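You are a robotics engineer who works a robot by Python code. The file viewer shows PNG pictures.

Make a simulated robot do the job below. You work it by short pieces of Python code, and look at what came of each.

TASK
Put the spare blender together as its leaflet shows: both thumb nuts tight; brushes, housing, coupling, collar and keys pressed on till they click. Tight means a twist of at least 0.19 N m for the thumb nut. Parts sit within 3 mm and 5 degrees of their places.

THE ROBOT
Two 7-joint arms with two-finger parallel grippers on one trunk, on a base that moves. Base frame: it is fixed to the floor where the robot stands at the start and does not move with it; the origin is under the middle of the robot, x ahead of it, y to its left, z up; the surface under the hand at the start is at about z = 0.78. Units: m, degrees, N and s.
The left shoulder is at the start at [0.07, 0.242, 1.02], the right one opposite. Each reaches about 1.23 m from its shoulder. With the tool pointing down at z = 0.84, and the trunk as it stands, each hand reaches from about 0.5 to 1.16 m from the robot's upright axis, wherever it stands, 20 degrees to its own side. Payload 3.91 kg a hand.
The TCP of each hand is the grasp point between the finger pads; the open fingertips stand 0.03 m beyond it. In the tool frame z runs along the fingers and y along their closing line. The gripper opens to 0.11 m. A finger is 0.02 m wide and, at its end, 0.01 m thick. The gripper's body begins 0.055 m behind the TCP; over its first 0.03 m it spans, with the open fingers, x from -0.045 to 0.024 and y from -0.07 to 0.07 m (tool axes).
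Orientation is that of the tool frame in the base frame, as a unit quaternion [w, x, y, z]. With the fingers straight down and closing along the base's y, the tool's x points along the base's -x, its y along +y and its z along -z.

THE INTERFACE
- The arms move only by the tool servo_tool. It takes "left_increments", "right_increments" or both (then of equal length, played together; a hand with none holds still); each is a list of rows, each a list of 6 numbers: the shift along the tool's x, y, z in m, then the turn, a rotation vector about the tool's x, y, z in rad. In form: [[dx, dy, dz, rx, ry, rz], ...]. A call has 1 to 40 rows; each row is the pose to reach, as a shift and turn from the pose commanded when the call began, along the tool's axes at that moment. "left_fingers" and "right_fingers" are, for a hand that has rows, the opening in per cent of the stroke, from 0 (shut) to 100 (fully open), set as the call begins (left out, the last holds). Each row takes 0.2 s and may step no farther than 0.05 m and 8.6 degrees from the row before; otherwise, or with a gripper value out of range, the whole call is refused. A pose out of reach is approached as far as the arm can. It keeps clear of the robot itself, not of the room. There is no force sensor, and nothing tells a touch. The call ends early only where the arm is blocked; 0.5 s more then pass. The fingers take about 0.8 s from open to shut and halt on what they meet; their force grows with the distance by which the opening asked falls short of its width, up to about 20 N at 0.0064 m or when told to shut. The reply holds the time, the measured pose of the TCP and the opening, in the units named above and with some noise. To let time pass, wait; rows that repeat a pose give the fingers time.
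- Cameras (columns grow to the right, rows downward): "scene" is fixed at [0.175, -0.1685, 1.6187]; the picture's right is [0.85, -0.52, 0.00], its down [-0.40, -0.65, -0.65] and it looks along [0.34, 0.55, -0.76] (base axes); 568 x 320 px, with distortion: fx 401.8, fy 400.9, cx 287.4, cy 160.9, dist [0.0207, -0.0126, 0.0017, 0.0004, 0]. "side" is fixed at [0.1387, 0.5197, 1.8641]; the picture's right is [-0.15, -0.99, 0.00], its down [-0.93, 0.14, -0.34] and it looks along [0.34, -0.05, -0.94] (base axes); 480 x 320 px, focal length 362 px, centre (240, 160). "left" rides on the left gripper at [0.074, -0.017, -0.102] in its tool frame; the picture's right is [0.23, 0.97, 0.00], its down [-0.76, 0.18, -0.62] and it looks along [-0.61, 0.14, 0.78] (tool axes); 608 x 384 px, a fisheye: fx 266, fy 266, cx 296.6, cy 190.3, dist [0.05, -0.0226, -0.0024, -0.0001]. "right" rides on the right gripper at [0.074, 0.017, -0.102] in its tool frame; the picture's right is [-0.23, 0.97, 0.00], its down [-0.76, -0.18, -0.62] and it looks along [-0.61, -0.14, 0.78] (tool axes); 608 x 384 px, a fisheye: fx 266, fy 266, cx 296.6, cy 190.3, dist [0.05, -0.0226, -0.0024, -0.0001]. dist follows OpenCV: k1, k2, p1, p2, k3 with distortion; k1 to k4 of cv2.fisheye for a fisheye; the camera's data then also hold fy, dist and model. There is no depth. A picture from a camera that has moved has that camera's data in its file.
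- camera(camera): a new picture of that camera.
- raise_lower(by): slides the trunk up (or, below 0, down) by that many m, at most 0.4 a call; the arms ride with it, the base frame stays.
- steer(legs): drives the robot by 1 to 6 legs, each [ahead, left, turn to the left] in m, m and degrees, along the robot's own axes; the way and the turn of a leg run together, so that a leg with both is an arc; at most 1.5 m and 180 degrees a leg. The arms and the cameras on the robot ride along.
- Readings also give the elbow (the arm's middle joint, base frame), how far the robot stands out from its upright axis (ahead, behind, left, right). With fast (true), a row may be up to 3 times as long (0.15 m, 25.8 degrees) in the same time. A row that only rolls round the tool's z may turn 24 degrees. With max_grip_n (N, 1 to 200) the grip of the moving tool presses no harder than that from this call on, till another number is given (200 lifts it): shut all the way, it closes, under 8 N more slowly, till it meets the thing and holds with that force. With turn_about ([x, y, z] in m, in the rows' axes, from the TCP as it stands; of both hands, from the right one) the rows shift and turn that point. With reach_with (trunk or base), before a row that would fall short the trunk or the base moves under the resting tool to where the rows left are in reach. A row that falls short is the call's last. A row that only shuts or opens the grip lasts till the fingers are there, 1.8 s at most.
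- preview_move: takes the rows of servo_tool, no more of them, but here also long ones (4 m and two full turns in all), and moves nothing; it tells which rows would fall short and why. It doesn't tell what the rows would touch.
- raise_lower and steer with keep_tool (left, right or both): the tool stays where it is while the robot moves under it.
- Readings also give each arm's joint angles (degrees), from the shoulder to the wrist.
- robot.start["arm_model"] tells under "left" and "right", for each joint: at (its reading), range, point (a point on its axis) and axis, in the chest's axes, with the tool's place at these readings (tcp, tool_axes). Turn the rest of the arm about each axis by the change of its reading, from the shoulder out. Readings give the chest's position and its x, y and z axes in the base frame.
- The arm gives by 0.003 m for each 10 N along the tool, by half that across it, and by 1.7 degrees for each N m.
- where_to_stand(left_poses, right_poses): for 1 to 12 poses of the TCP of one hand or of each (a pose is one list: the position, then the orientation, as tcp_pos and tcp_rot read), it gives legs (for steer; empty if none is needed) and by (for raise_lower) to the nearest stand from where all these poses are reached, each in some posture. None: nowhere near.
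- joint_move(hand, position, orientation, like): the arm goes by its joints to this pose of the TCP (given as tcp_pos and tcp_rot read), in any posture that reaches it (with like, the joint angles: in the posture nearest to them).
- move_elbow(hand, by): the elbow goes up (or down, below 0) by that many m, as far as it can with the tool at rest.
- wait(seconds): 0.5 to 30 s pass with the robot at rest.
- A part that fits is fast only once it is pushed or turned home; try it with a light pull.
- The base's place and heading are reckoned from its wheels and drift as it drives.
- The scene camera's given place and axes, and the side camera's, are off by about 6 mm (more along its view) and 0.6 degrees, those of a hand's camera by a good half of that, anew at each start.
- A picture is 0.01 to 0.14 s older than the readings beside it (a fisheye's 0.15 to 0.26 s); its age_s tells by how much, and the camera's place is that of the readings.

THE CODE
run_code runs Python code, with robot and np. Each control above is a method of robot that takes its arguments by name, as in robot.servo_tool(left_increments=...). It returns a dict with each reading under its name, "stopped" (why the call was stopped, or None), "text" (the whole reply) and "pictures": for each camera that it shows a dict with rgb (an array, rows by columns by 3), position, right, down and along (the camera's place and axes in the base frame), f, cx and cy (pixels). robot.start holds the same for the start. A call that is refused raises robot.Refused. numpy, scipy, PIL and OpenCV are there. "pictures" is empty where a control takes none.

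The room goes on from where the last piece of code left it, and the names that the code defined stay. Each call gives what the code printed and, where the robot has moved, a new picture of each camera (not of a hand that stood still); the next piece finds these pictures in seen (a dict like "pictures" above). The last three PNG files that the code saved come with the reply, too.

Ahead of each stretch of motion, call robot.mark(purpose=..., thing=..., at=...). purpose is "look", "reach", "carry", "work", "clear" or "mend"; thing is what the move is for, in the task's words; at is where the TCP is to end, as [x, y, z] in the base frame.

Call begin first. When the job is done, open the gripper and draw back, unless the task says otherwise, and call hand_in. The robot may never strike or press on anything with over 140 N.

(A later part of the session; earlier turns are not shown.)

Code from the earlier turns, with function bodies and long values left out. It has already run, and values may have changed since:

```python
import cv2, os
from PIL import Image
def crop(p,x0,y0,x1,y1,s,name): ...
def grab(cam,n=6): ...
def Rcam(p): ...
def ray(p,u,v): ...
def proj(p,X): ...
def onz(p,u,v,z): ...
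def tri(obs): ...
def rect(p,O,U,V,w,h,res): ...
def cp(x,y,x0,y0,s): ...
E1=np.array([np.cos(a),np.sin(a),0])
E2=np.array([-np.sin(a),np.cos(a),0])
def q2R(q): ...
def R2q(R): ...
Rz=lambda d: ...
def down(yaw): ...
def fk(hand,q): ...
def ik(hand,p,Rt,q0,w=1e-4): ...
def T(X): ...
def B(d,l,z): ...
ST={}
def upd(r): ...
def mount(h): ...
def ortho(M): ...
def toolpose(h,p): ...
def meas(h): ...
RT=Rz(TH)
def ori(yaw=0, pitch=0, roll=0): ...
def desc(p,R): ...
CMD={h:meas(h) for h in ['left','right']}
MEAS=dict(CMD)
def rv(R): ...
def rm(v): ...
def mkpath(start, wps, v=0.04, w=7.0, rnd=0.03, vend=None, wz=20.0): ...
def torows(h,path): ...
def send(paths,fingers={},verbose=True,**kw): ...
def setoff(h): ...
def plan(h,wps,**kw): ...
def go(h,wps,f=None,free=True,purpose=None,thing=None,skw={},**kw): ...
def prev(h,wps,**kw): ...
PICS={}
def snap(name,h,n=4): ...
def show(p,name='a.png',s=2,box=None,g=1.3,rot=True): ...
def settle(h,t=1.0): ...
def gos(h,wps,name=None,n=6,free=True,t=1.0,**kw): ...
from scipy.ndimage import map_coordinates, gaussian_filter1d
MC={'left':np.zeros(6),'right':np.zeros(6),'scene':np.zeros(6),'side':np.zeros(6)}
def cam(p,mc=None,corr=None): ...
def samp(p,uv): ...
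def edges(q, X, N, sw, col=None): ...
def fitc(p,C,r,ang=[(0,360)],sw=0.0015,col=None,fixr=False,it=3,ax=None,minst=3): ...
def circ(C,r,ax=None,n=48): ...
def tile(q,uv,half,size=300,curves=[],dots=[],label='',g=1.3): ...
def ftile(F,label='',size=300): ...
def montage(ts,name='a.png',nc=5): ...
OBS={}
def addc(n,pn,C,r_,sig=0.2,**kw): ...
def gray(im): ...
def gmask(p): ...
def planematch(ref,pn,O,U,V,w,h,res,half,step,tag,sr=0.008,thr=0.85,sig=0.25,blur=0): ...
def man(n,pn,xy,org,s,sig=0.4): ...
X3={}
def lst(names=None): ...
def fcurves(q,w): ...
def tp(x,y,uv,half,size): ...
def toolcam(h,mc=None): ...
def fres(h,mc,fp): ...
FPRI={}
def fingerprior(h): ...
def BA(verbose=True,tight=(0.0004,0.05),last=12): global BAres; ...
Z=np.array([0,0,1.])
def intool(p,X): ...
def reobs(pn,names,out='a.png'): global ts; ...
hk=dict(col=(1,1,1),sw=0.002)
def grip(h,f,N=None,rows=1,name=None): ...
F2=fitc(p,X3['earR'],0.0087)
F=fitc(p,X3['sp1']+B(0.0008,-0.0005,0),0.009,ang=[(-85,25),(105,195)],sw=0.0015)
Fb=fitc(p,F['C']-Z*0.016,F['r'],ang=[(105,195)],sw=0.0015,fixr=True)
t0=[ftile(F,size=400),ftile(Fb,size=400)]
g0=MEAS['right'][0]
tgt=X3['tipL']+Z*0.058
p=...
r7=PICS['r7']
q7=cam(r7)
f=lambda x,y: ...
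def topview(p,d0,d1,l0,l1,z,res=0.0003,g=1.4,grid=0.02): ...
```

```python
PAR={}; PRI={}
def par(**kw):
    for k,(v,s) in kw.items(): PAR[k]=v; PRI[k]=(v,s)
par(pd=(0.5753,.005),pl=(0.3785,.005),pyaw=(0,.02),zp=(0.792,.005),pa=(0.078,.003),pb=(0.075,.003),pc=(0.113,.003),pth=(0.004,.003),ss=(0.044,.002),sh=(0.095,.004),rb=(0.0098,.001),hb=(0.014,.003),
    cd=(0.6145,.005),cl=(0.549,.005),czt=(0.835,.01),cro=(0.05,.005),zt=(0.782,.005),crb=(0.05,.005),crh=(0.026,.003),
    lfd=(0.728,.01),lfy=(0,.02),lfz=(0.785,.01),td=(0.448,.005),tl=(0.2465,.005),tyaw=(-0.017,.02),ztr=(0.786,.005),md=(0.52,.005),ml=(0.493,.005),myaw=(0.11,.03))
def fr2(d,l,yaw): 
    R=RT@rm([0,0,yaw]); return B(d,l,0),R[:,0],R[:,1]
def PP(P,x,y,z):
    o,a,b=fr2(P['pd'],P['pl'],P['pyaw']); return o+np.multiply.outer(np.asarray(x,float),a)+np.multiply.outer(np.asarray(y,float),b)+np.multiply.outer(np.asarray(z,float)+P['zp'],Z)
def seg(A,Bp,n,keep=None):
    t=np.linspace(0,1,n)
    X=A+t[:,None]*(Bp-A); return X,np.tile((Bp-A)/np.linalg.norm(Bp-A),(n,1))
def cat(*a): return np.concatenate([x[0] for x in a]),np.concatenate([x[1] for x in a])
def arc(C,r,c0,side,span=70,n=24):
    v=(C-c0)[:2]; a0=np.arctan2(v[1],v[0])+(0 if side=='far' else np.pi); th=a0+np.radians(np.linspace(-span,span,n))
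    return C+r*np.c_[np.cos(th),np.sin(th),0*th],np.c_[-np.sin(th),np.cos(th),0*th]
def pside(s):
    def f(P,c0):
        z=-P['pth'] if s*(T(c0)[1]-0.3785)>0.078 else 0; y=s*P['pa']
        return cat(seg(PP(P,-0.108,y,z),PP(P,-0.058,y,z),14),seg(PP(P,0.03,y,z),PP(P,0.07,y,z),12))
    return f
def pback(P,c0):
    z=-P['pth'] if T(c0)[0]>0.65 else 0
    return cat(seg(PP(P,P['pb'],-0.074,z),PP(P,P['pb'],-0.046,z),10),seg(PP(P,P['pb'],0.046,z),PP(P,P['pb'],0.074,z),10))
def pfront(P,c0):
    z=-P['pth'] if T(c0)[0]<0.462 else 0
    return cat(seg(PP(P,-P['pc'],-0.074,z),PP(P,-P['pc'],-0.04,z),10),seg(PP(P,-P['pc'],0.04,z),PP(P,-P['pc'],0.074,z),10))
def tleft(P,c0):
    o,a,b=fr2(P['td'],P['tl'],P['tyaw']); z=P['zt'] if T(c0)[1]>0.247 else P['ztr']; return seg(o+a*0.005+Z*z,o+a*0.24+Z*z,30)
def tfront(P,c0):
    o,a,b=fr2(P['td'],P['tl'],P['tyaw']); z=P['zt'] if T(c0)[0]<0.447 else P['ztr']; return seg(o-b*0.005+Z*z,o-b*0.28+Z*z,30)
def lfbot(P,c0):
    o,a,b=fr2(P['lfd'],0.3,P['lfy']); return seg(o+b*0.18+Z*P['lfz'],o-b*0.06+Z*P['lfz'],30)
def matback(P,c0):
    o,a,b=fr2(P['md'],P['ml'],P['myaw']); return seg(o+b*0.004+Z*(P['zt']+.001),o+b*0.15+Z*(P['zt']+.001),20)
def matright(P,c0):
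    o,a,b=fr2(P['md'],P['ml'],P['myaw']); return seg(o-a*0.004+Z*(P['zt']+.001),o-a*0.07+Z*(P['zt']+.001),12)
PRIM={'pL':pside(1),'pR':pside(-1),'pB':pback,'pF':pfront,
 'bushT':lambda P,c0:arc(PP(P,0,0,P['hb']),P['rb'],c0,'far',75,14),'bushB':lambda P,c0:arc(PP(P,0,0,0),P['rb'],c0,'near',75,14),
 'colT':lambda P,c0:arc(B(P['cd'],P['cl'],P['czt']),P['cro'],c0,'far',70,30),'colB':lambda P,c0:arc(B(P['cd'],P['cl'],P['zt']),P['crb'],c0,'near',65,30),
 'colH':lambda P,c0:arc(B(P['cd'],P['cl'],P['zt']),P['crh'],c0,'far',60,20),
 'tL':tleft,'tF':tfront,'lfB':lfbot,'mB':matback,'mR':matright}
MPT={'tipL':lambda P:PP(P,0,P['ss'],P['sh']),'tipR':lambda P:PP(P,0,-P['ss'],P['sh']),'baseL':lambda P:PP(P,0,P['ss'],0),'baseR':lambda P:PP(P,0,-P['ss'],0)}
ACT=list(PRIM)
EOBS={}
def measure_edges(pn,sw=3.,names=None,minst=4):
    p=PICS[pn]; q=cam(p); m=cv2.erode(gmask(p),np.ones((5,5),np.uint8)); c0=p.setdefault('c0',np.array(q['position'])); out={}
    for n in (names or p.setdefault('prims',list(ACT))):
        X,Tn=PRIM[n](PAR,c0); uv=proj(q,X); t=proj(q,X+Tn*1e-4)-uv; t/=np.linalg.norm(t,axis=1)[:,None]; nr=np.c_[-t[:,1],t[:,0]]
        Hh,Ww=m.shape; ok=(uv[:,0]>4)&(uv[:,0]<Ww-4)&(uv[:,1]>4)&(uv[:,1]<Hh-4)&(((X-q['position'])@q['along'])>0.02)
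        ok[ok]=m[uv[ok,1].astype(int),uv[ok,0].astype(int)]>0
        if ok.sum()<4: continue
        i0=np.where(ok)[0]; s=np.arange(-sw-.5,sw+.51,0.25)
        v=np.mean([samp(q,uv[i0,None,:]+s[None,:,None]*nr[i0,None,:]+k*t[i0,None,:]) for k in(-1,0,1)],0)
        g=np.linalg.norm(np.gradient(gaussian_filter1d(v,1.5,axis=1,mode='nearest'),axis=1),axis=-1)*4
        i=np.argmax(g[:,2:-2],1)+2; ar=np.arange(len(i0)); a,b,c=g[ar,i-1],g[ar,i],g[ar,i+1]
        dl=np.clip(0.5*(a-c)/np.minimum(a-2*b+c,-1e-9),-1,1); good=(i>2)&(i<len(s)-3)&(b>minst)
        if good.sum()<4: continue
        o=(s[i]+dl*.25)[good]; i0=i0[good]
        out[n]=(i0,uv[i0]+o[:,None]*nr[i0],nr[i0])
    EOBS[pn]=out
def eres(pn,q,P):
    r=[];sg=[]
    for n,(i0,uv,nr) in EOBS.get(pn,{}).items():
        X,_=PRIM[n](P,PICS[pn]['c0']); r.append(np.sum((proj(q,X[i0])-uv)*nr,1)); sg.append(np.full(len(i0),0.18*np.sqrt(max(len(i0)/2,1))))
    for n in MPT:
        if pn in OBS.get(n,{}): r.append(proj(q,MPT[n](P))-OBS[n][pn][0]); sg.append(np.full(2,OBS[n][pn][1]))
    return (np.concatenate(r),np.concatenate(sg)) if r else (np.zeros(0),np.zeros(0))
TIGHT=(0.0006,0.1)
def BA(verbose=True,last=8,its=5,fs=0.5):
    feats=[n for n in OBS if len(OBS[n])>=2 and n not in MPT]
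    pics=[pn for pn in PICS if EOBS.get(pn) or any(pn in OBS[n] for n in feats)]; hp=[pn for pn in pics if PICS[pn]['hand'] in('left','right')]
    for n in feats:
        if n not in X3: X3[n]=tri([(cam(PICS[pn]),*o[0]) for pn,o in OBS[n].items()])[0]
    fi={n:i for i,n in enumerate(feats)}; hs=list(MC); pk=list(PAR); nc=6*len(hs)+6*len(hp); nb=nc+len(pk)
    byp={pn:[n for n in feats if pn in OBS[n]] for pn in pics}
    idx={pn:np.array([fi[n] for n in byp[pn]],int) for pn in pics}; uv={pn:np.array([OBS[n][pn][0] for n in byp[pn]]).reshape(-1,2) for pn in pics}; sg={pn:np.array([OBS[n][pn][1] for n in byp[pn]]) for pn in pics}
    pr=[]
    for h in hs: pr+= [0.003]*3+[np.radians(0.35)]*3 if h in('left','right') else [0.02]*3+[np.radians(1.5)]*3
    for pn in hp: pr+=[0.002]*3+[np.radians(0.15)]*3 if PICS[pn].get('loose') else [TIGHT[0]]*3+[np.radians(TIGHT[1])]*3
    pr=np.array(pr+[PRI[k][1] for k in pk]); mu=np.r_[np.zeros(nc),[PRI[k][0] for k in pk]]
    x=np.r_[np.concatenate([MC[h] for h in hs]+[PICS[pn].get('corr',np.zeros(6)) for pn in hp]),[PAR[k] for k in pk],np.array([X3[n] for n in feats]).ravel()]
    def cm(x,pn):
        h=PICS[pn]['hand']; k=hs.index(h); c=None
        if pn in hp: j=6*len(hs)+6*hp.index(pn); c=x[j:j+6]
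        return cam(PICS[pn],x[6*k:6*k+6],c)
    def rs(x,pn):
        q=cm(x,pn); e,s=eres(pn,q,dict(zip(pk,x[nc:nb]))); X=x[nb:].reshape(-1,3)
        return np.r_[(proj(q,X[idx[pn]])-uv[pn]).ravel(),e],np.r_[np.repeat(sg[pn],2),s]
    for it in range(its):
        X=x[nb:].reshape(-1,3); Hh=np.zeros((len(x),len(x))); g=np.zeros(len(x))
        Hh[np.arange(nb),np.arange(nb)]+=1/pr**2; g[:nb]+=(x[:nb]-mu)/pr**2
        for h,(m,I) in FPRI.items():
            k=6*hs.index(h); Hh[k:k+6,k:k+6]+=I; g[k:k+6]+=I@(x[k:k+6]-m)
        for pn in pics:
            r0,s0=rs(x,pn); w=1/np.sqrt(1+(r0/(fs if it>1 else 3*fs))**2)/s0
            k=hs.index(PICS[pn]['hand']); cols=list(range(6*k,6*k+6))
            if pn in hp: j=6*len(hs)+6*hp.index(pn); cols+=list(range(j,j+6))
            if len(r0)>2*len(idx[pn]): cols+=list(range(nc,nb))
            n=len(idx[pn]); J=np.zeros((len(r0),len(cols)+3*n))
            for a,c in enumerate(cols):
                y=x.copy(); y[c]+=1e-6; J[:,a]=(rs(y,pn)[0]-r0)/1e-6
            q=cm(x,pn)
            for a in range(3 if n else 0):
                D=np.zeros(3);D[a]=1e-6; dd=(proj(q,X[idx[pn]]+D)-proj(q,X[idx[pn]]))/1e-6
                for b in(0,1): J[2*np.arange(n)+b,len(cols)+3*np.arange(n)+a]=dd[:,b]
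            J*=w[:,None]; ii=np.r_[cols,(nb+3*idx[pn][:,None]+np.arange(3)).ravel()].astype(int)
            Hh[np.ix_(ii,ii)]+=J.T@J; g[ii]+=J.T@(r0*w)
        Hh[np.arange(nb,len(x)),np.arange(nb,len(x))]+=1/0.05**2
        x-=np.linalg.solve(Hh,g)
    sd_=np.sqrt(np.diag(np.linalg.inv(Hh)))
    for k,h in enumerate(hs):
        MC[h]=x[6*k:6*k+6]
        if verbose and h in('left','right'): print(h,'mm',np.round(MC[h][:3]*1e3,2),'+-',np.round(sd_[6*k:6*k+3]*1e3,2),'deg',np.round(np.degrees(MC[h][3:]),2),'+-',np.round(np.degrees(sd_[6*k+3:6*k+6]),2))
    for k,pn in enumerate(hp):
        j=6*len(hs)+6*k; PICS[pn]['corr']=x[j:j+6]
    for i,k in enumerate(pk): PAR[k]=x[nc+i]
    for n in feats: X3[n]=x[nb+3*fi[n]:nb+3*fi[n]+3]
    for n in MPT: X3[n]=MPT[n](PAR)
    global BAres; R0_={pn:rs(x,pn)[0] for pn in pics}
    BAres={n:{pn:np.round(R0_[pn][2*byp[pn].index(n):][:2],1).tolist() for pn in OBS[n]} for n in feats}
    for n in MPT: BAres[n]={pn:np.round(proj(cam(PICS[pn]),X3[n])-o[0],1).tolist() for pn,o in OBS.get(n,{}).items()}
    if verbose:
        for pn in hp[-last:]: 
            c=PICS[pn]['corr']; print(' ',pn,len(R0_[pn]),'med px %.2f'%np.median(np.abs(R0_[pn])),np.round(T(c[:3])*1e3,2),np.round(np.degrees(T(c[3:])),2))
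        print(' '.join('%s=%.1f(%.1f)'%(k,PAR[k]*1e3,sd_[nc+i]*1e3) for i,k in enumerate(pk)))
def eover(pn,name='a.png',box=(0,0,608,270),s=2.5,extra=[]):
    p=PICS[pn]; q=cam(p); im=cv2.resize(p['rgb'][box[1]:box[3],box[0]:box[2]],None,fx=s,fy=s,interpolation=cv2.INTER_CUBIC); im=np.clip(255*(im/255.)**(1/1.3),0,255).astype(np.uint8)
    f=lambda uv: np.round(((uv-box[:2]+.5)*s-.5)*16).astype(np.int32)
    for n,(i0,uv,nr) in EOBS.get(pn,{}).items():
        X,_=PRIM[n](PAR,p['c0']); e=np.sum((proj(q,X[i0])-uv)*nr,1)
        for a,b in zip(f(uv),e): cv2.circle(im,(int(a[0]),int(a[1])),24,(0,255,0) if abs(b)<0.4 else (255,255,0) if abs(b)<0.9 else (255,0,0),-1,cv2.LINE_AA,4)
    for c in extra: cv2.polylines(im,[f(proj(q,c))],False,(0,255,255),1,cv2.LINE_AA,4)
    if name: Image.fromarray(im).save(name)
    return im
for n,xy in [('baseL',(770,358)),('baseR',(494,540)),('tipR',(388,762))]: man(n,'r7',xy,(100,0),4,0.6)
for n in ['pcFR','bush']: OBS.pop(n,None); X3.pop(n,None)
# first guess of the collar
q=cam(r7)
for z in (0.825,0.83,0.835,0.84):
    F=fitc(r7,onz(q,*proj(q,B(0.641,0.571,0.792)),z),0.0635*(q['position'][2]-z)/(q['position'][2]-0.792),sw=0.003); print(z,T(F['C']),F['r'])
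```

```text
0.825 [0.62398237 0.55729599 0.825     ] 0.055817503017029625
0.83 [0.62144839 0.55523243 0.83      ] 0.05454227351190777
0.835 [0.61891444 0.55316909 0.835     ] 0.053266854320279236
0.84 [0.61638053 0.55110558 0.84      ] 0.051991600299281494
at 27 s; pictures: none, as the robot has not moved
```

```python
par(czt=(0.843,.01),cro=(0.051,.005),crb=(0.051,.005))
EP=['r0','r2','r3','r4','r5','r7','l1']
for sw in (3.5,2.5,1.5):
    for pn in EP: measure_edges(pn,sw)
    BA(verbose=sw==1.5,fs=0.5 if sw<2 else 1.0)
lst()
Image.fromarray(np.vstack([eover('r7',None),eover('r2',None)])).save('a.png')
Image.fromarray(np.vstack([eover('r3',None),eover('r4',None)])).save('b.png')
print(intool(r7,X3['tipL']))
```

```text
left mm [ 0.92  1.23 -0.38] +- [1.83 1.84 2.19] deg [ 0.06  0.16 -0.26] +- [0.15 0.17 0.15]
right mm [-1.17  0.98 -0.34] +- [0.5  0.26 0.92] deg [-0.04 -0.29 -0.45] +- [0.07 0.1  0.09]
  r0 278 med px 0.08 [-2.47  1.92 -0.76] [ 0.    0.04 -0.03]
  r1 150 med px 0.02 [-1.37  1.48 -2.32] [ 0.09  0.07 -0.17]
  r2 228 med px 0.13 [ 1.73 -0.01 -0.71] [-0.08  0.02  0.07]
  r3 209 med px 0.10 [ 0.45 -0.45  0.53] [-0.01 -0.03 -0.02]
  r4 63 med px 0.12 [0.33 0.55 0.24] [ 0.05 -0.09 -0.01]
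  r5 31 med px 0.17 [-0.57 -0.39 -0.36] [ 0.13 -0.07 -0.05]
  r7 211 med px 0.12 [-0.07 -0.1  -0.09] [-0.17  0.06  0.11]
  l1 264 med px 0.17 [-0.04  0.05  0.02] [-0.01  0.01  0.02]
pd=575.9(0.6) pl=378.5(0.4) pyaw=2.3(1.8) zp=793.0(1.1) pa=78.5(0.2) pb=74.2(0.2) pc=113.6(0.3) pth=3.2(0.7) ss=43.7(0.2) sh=94.8(0.4) rb=9.6(0.1) hb=13.0(0.4) cd=618.8(0.8) cl=552.3(0.6) czt=835.1(1.2) cro=52.9(0.4) zt=781.9(1.1) crb=53.2(0.3) crh=26.9(0.3) lfd=725.4(0.9) lfy=-11.3(2.8) lfz=786.8(1.2) td=449.0(0.5) tl=244.4(0.5) tyaw=-26.7(1.7) ztr=787.6(1.1) md=520.7(0.7) ml=493.2(0.8) myaw=104.6(3.5)
sp1 [0.4654 0.0364 0.8009] {'r3': [0.1, -0.4], 'r4': [-0.1, -0.0], 'r5': [0.0, 0.2]}
sp2 [0.4953 0.0142 0.8006] {'r3': [-0.2, 0.0], 'r4': [0.1, 0.6], 'r5': [0.0, -0.4]}
earL [0.5266 0.169  0.823 ] {'r2': [-0.1, 0.5], 'r3': [-0.1, 0.4], 'r4': [0.0, -0.3], 'r5': [-0.0, -0.1]}
earR [0.4951 0.0866 0.8218] {'r2': [-0.2, -0.1], 'r3': [0.1, 0.0], 'r4': [0.2, 0.1], 'r5': [-0.1, -0.0]}
nutA [0.4893 0.2151 0.8002] {'r3': [0.0, -0.1], 'r4': [0.0, 0.1]}
nutB [ 0.5147 -0.0355  0.7983] {'r3': [-0.1, 0.2], 'r4': [0.0, -0.1]}
sleeve [0.5423 0.0371 0.7994] {'r2': [-0.1, 0.1], 'r3': [0.0, -0.1]}
brL [0.5814 0.2213 0.8172] {'r2': [-0.2, -0.1], 'r3': [0.3, 0.1], 'r4': [-0.1, -0.0]}
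brbL [0.5846 0.1955 0.8174] {'r3': [0.0, -0.0], 'r4': [-0.0, -0.2], 'r5': [0.0, 0.1]}
brC [0.5872 0.1775 0.8173] {'r3': [0.1, -0.1], 'r4': [-0.1, -0.1], 'r5': [0.0, 0.2]}
brR [0.5939 0.1338 0.8168] {'r2': [-0.1, 0.2], 'r4': [-0.1, -0.1], 'r5': [0.0, -0.0]}
tipR [0.576  0.3347 0.8878] {'r3': [-0.1, -0.0], 'r2': [-0.4, -0.1], 'r7': [0.2, -0.3]}
tipL [0.5758 0.4222 0.8878] {'r3': [0.3, 0.4], 'r2': [-0.8, -0.3]}
baseR [0.576  0.3347 0.793 ] {'r3': [0.1, 0.9], 'r2': [-0.4, 0.6], 'r7': [0.2, -0.5]}
baseL [0.5758 0.4222 0.793 ] {'r3': [-0.1, 0.6], 'r2': [0.0, 1.1], 'r7': [0.1, 0.4]}
[-0.00200522 -0.00253245  0.05329665]
at 27 s; pictures: a.png, b.png
```

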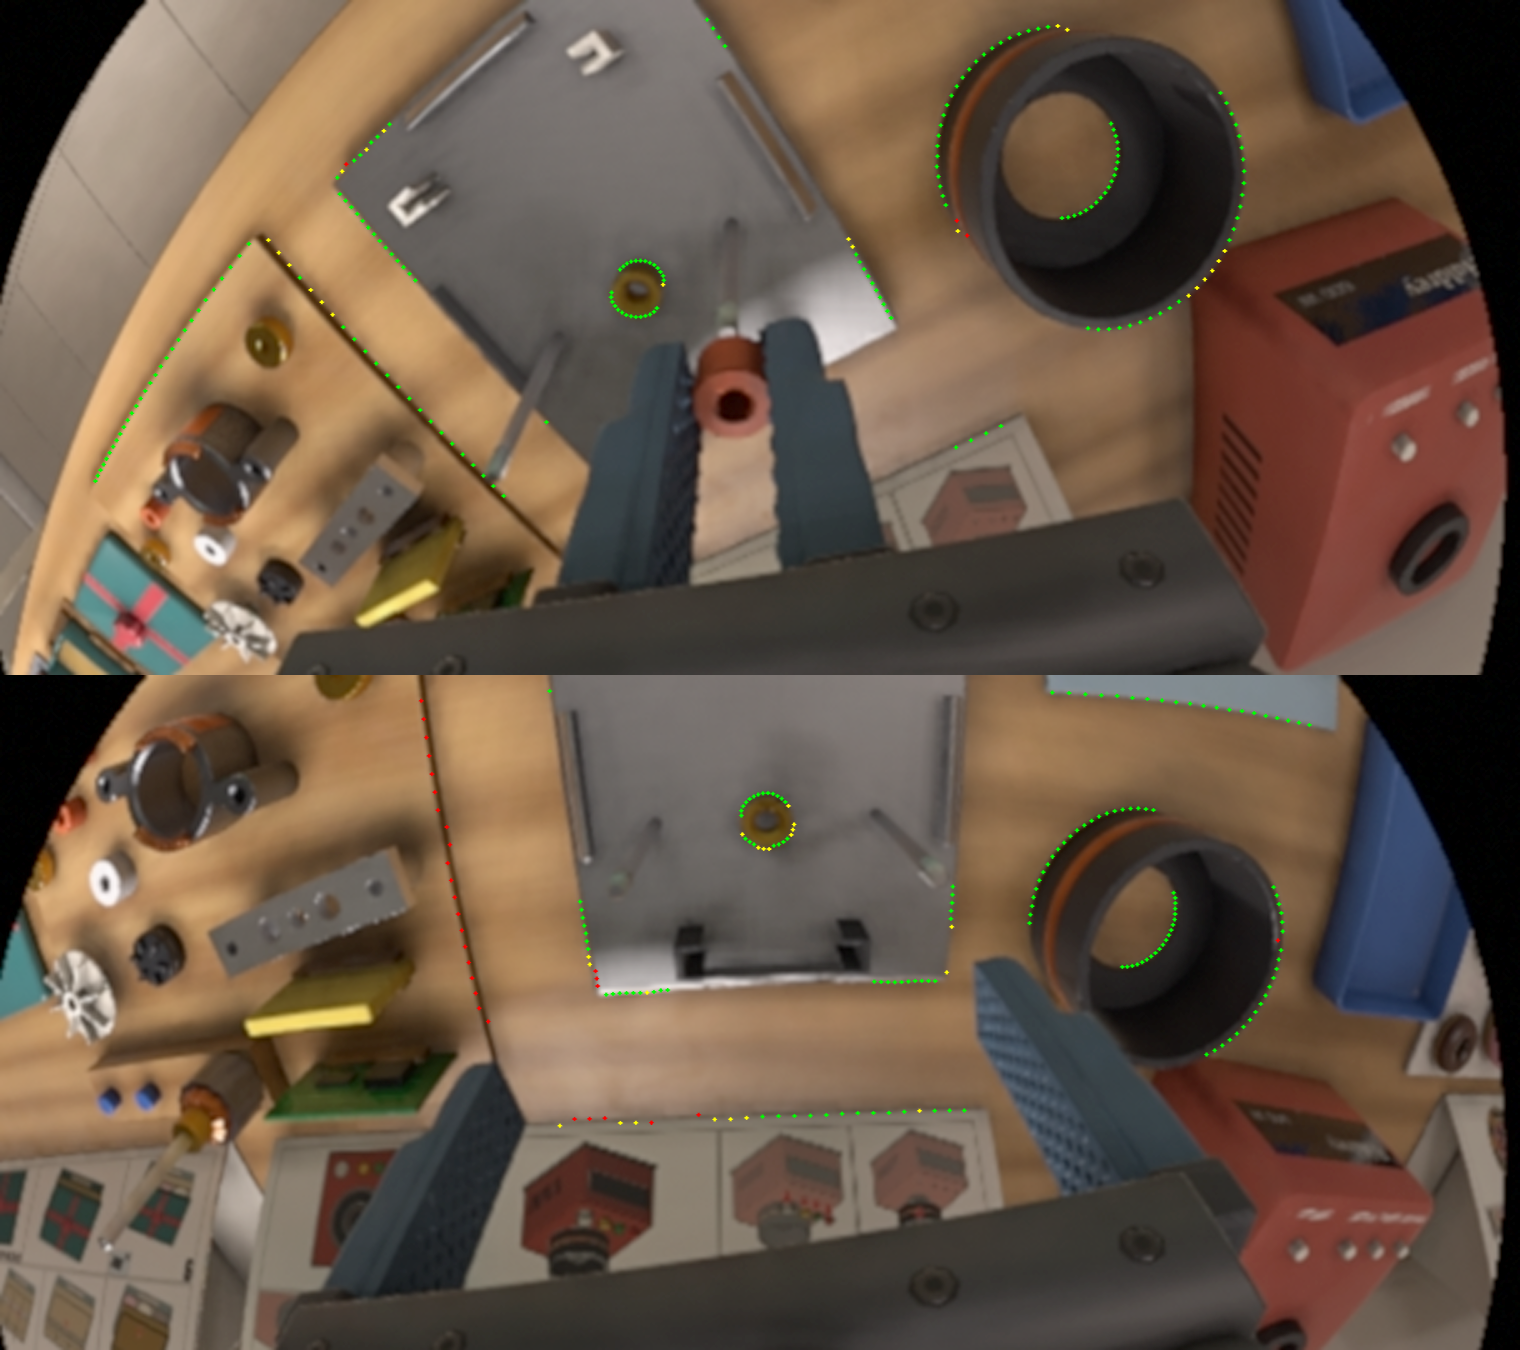

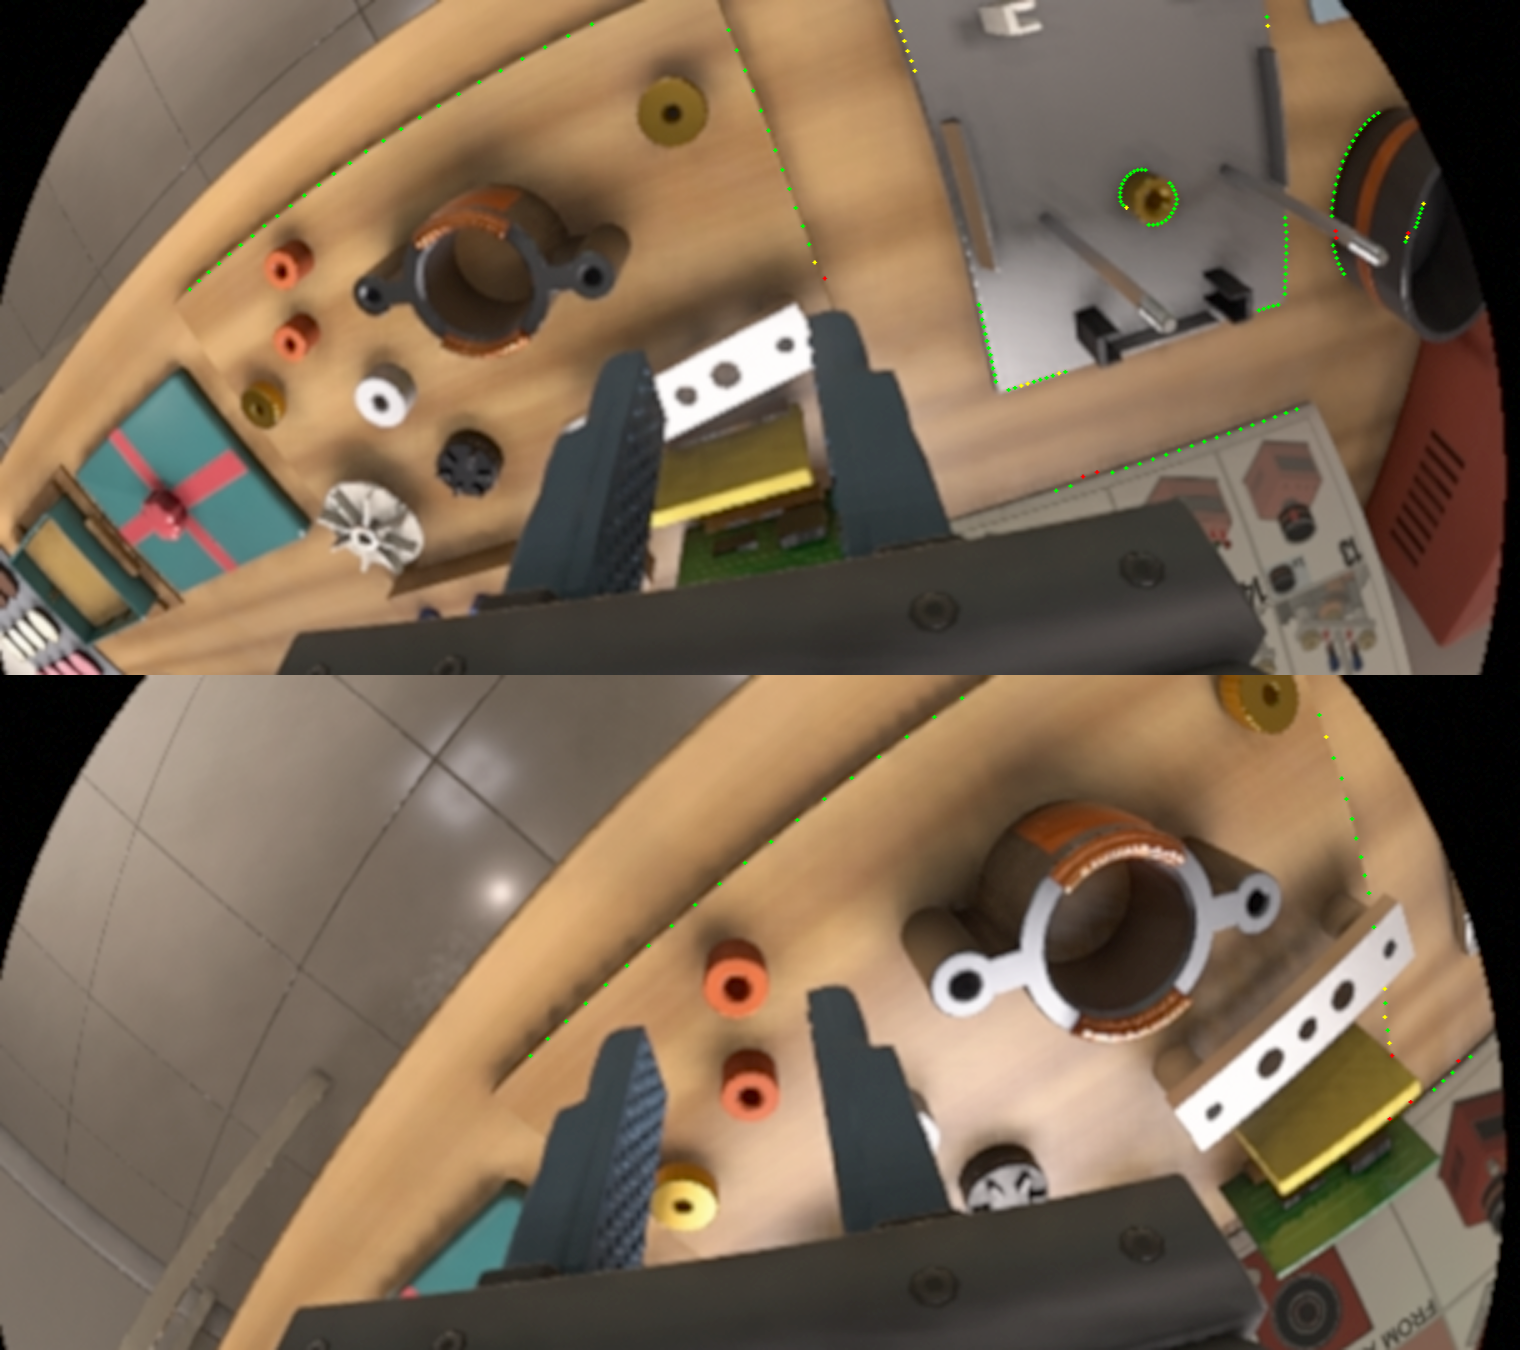

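```python
def fixprims(pn):
    p=PICS[pn]; c=T(cam(p)['position']); pr=p.setdefault('prims',list(ACT))
    if c[1]>0.247 and 'tL' in pr: pr.remove('tL')
for pn in EP: fixprims(pn); measure_edges(pn,1.5)
BA(verbose=False)
def locate(pn,names=None,drop=(),sws=(3.,2.,1.5),prior=None,verbose=True):
    p=PICS[pn]; fixprims(pn)
    if names is not None: p['prims']=list(names)
    p['prims']=[n for n in p['prims'] if n not in drop]
    x=p.get('corr',np.zeros(6)).copy(); ft=[n for n in OBS if pn in OBS[n] and n in X3 and n not in MPT]
    prior=prior or TIGHT; pr=np.array([prior[0]]*3+[np.radians(prior[1])]*3)
    def rs(x):
        q=cam(p,None,x); e,s=eres(pn,q,PAR)
        for n in ft: e=np.r_[e,proj(q,X3[n])-OBS[n][pn][0]]; s=np.r_[s,[OBS[n][pn][1]*1.3]*2]
        return e,s
    for sw in sws:
        p['corr']=x; measure_edges(pn,sw)
        for it in range(4):
            r0,s0=rs(x); w=1/np.sqrt(1+(r0/(0.4 if sw<2 else 1.0))**2)/s0
            J=np.stack([(rs(x+np.eye(6)[k]*1e-6)[0]-r0)/1e-6 for k in range(6)],1)*w[:,None]
            Hh=J.T@J+np.diag(1/pr**2); x=x-np.linalg.solve(Hh,J.T@(r0*w)+x/pr**2)
    p['corr']=x; t,R=cam(p)['tool2']; sd_=np.sqrt(np.diag(np.linalg.inv(Hh)))
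    if verbose: print(pn,'vision:',desc(t,R),'corr',np.round(T(x[:3])*1e3,2),np.round(np.degrees(T(x[3:])),2),'sd',np.round(sd_[:3]*1e3,2),'med %.2f n %d'%(np.median(np.abs(rs(x)[0])) if len(r0) else -1,len(r0)))
    return t,R
def usevis(pn):
    p=PICS[pn]; h=p['hand']; MEAS[h]=cam(p)['tool2']; setoff(h)
def totool(p,x):
    t,R=cam(p)['tool2']; return t+R@np.array(x)
def heldc(p,x,r,ang,**kw):
    # circle at right angles to the tool's z, given and returned in tool axes; angles from tool +x toward +y
    t,R=cam(p)['tool2']; F=fitc(p,totool(p,x),r,ang=ang,ax=(R[:,0],R[:,1]),**kw); F['x']=intool(p,F['C']); return F
zs=intool(PICS['r5'],X3['sp1']+Z*0.0005)[2]
F=heldc(r7,[-0.0015,0,zs],0.0089,[(-45,60),(130,230)],sw=0.0012); print(F['x'],F['r'])
Fb=heldc(r7,F['x']+[0,0,0.015],F['r'],[(-45,60)],sw=0.0012,fixr=True); print(Fb['x'])
hb=F['x']+[0,0,0.015]; hb[1]=0.5*hb[1]
montage([ftile(F,size=400),ftile(Fb,size=400),tile(cam(r7),proj(cam(r7),X3['tipL']),16,400,[circ(X3['tipL'],0.003),np.array([X3['tipL'],X3['baseL']])])],'a.png')
usevis('r7'); Rg=ori(-20)
tg=X3['tipL']+Z*0.003-Rg@hb; print(T(tg))
p=gos('right',[(tg+Z*0.008,Rg,0.01),(tg,Rg,0.006)],'r8',purpose='carry',thing='spacer')
locate('r8'); print('tip in tool - bore',np.round((intool(p,X3['tipL'])-hb)*1e3,2))
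eover('r8','b.png',box=(120,0,480,240),s=4,extra=[np.array([X3['tipL'],X3['baseL']]),np.array([X3['tipR'],X3['baseR']])]);
```

```text
[-0.00232802 -0.00026083  0.01849365] 0.008673505538788016
[-0.00174362 -0.00025517  0.03349365]
[0.57381249 0.42355678 0.92399673]
right t 29.0 d 0.5715 l 0.4226 z 0.9248 yaw -20.24 pitch 0.04 roll 0.03 w 0.0167 | err mm [-2.32 -0.96  0.85] deg [ 0.01 -0.05 -0.24] off [-3.7  1.8  0.9] q [ 77  18 -86 107  77 -93 107]
r8 vision: d 0.5722 l 0.4222 z 0.9254 yaw -20.24 pitch 0.05 roll -0.06 corr [ 0.75 -0.44  0.54] [-0.09  0.02  0.  ] sd [0.2  0.19 0.13] med 0.09 n 167
tip in tool - bore [-0.95  1.91  4.39]
at 29 s; pictures: scene, right, side, a.png, b.png
```

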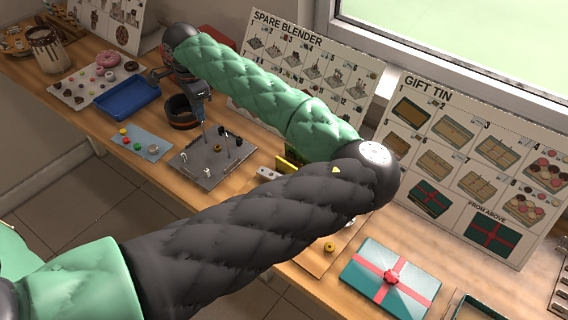

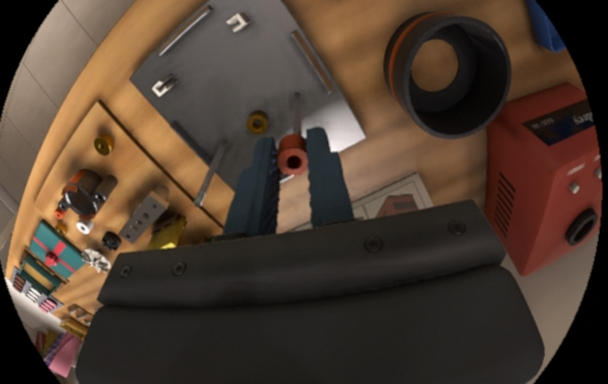

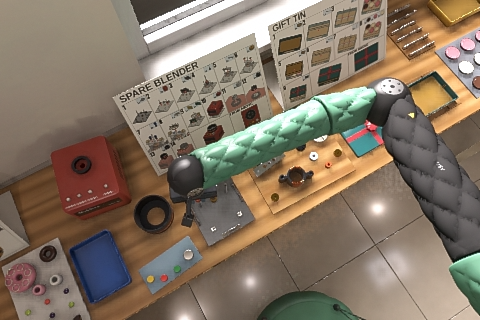

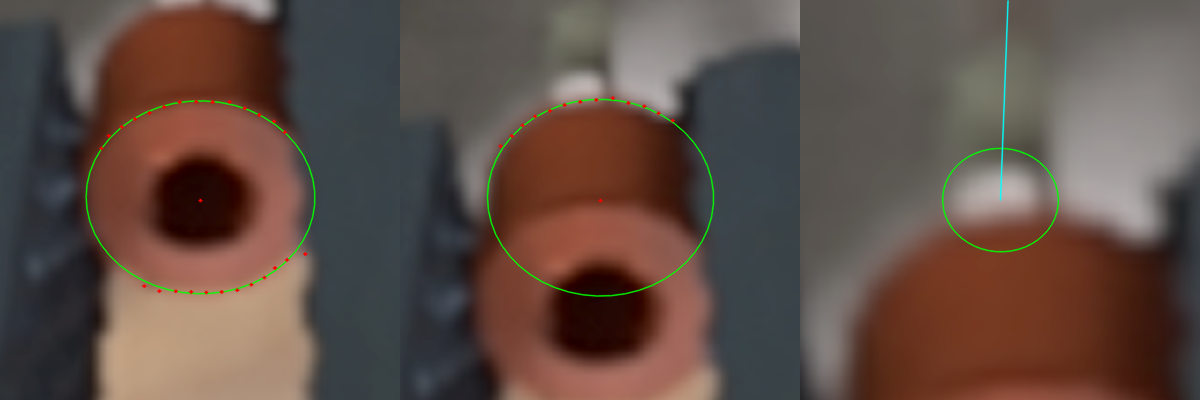

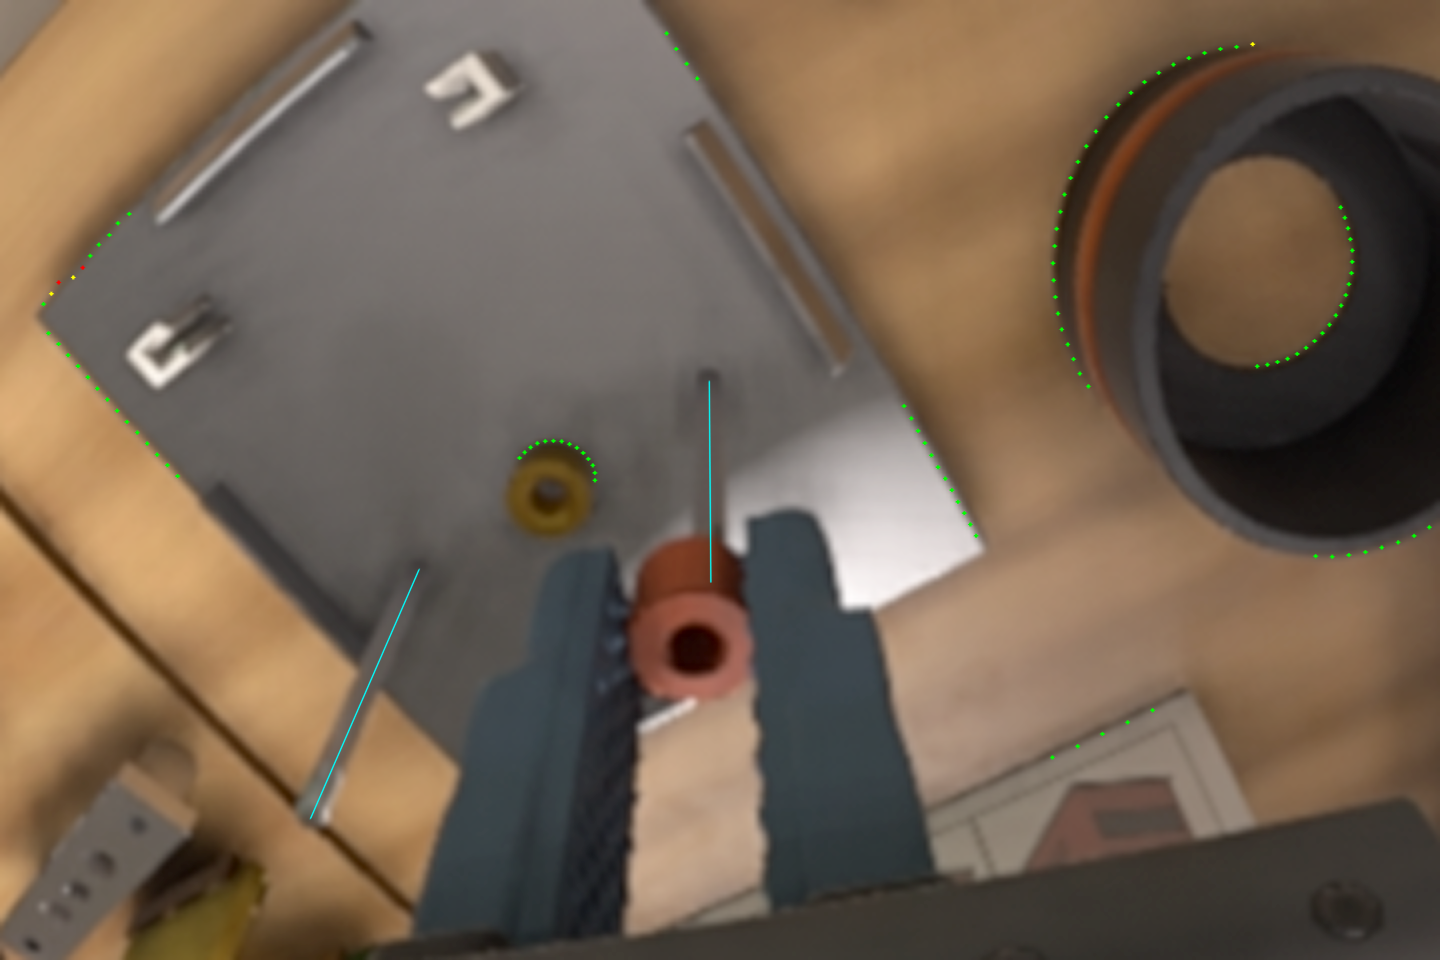

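```python
HIST=[]
def rec(pn):
    p=PICS[pn]; h=p['hand']; t,R=cam(p)['tool2']; HIST.append((pn,CMD[h],(t,R),p['tool'],np.array(ST[h+'_joint angles']))); print('   true-cmd',np.round(T(t-CMD[h][0])*1e3,2),np.round(np.degrees(T(rv(R@CMD[h][1].T))),2),ST[h+'_joint angles'])
rec('r8'); usevis('r8')
tg=X3['tipL']+Z*0.001-Rg@hb
p=gos('right',[(tg,Rg,0.002)],'r9',purpose='carry',thing='spacer')
locate('r9'); rec('r9'); print('tip in tool - bore',np.round((intool(p,X3['tipL'])-hb)*1e3,2))
```

```text
true-cmd [-2.99  1.4   1.43] [-0.43 -0.1  -0.11] [76.7, 18.1, -86.0, 106.7, 77.4, -93.1, 106.9]
right t 31.0 d 0.5739 l 0.4233 z 0.9231 yaw -19.77 pitch 0.26 roll 0.37 w 0.0167 | err mm [ 0.11 -0.26  1.13] deg [ 0.26 -0.37  0.23] off [-2.9  1.1  2.6] q [ 76  18 -86 107  77 -93 106]
r9 vision: d 0.5735 l 0.4232 z 0.9224 yaw -19.76 pitch 0.25 roll 0.26 corr [-0.41 -0.06 -0.77] [-0.1   0.05  0.01] sd [0.19 0.18 0.12] med 0.08 n 173
   true-cmd [-3.29  1.09  1.8 ] [-0.27 -0.42  0.13] [76.5, 18.1, -86.2, 106.7, 76.9, -92.7, 106.4]
tip in tool - bore [-0.02  0.23  1.38]
at 31 s; pictures: scene, right, side
```

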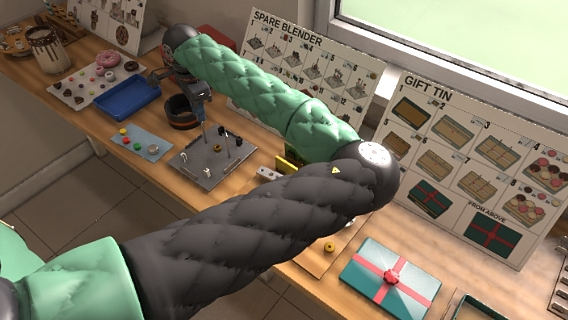

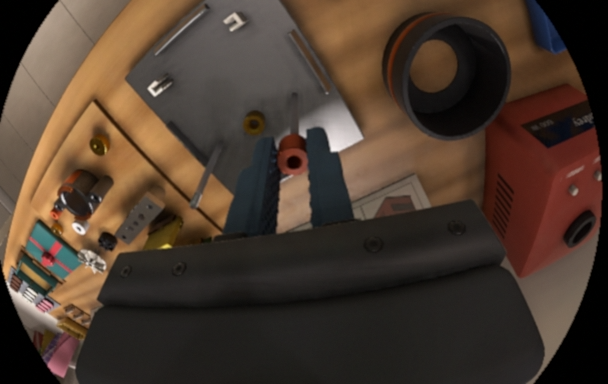

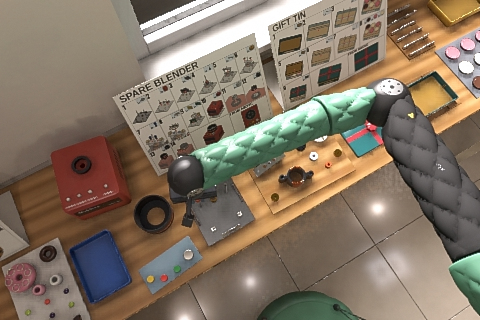

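```python
def rel(h,dv,v=0.005,name=None,t=0.7,purpose=None,thing=None,f=None,rot=None,n=6,loc=True,**skw):
    # shift of the commanded pose, dv in table axes (d,l,z)
    D=B(*dv); p0,Rc=CMD[h]; Rn=Rc if rot is None else rot@Rc
    if purpose: robot.mark(purpose=purpose,thing=thing,at=[round(float(x),4) for x in MEAS[h][0]+D])
    r=send({h:mkpath(CMD[h],[(p0+D,Rn)],v=v)},{h:f} if f is not None else {},verbose=False,**skw)
    settle(h,t); print(h,'t %.1f'%ST['time_s'],desc(*MEAS[h]),'w %.4f'%ST[h+'_grip_width'],'off',np.round(1e3*T(MEAS[h][0]-CMD[h][0]),1))
    if name:
        p=snap(name,h,n)
        if loc: locate(name); rec(name)
        return p
p=rel('right',(0,0,-0.013),0.003,'r10',purpose='carry',thing='spacer')
print('tip in tool - bore',np.round((intool(p,X3['tipL'])-hb)*1e3,2))
F=heldc(p,hb-[0,0,0.015],0.0087,[(-45,60),(130,230)],sw=0.0012); print(F['x'],F['r'])
eover('r10','b.png',box=(120,0,480,240),s=4,extra=[np.array([X3['tipL'],X3['baseL']]),np.array([X3['tipR'],X3['baseR']])]);
```

```text
right t 33.3 d 0.5738 l 0.4225 z 0.9107 yaw -19.89 pitch 0.29 roll 0.31 w 0.0168 off [-3.   0.4  3.1]
r10 vision: d 0.5741 l 0.4238 z 0.9105 yaw -19.78 pitch 0.29 roll 0.24 corr [ 0.36  1.24 -0.14] [-0.06  0.02  0.11] sd [0.17 0.16 0.11] med 0.08 n 171
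   true-cmd [-2.68  1.63  2.98] [-0.3  -0.45  0.11] [75.8, 18.0, -86.6, 106.3, 76.0, -92.2, 106.1]
tip in tool - bore [  0.34  -0.42 -10.44]
[-0.00284409 -0.000694    0.01849365] 0.009347239512779071
at 33 s; pictures: scene, right, side, b.png
```

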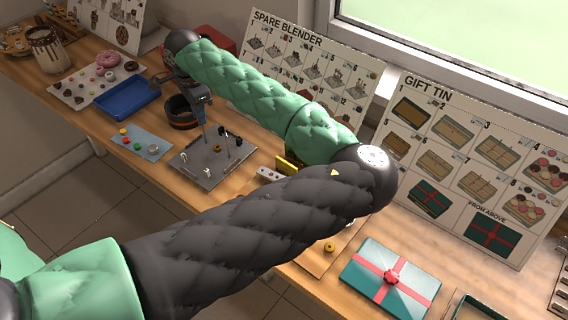

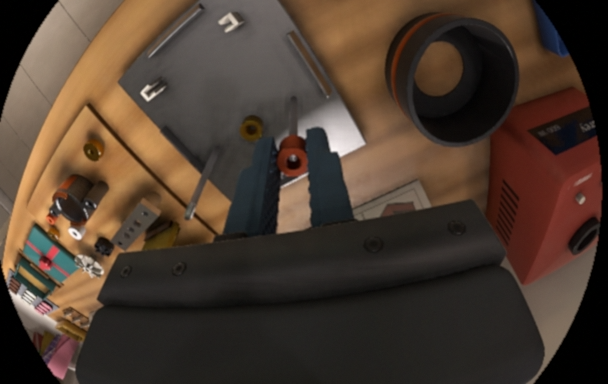

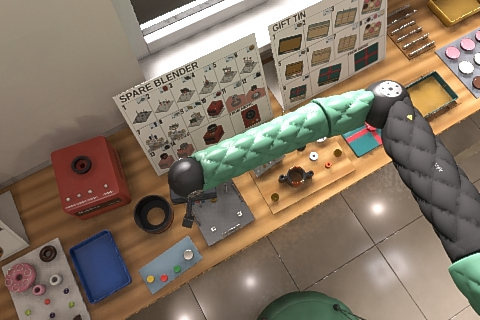

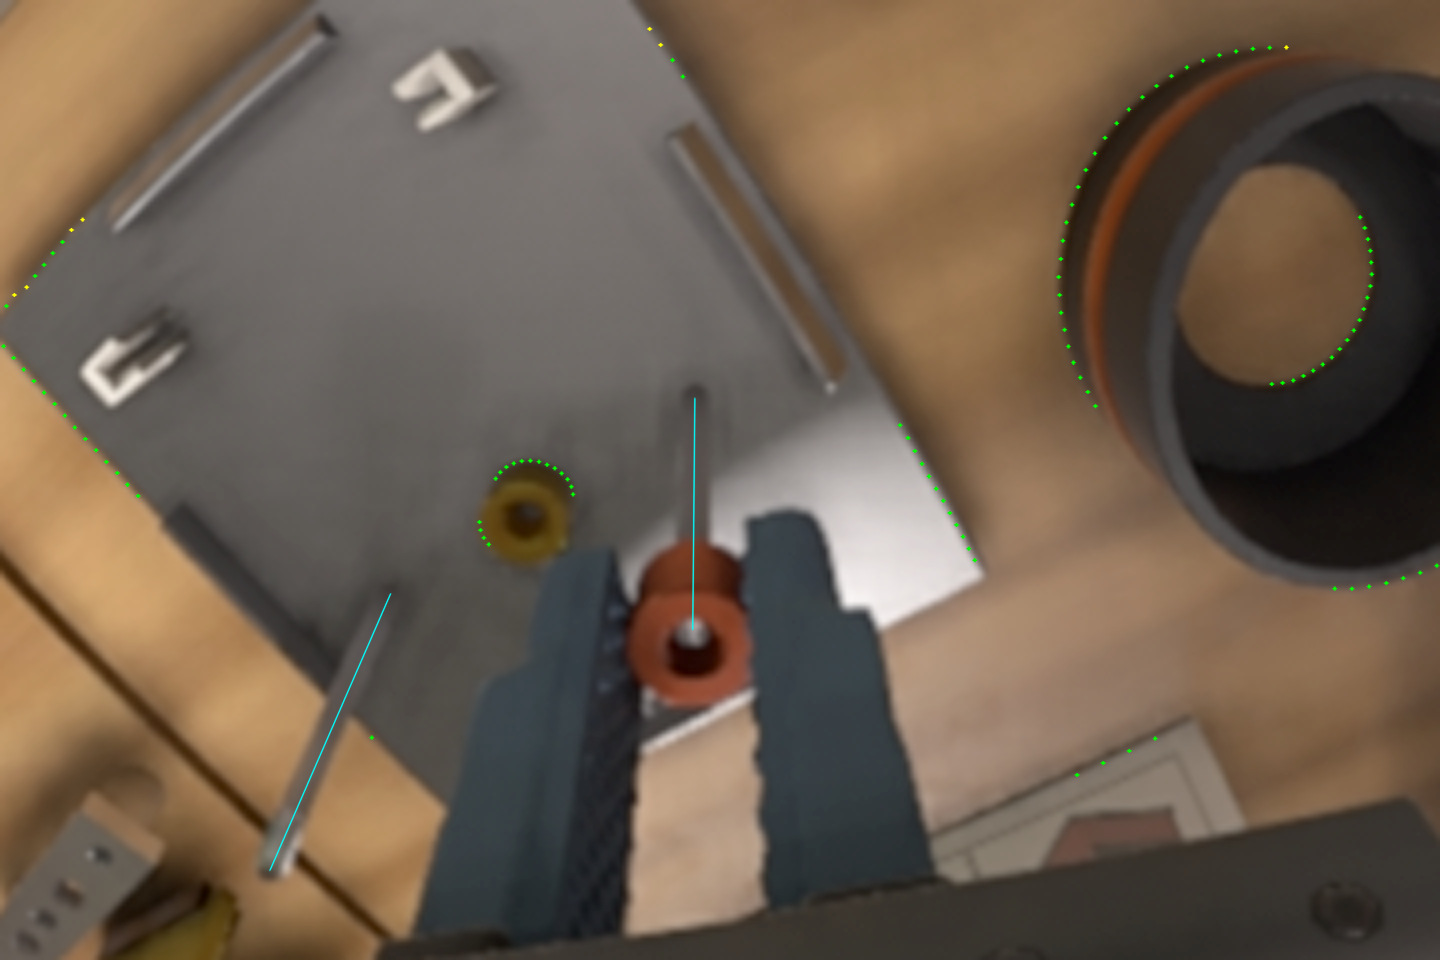

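```python
p=rel('right',(0,-0.0003,-0.0735),0.009,'r11',purpose='carry',thing='spacer')
print('stud in tool - bore',np.round((intool(p,X3['baseL'])-hb)*1e3,2),intool(p,X3['tipL']))
eover('r11','b.png',extra=[np.array([X3['tipL'],X3['baseL']]),np.array([X3['tipR'],X3['baseR']])]);
```

```text
right t 36.2 d 0.5740 l 0.4227 z 0.8371 yaw -19.81 pitch 0.32 roll 0.43 w 0.0166 off [-2.8  0.8  3. ]
r11 vision: d 0.5740 l 0.4236 z 0.8368 yaw -19.75 pitch 0.30 roll 0.18 corr [ 0.02  0.9  -0.3 ] [-0.23  0.11  0.06] sd [0.11 0.11 0.09] med 0.10 n 136
   true-cmd [-2.77  1.75  2.73] [-0.36 -0.44  0.14] [71.7, 17.9, -89.9, 103.9, 71.0, -88.2, 104.9]
stud in tool - bore [ 0.43 -0.27 10.85] [-2.39457978e-03 -9.36716954e-05 -5.07010446e-02]
at 36 s; pictures: scene, right, side, b.png
```

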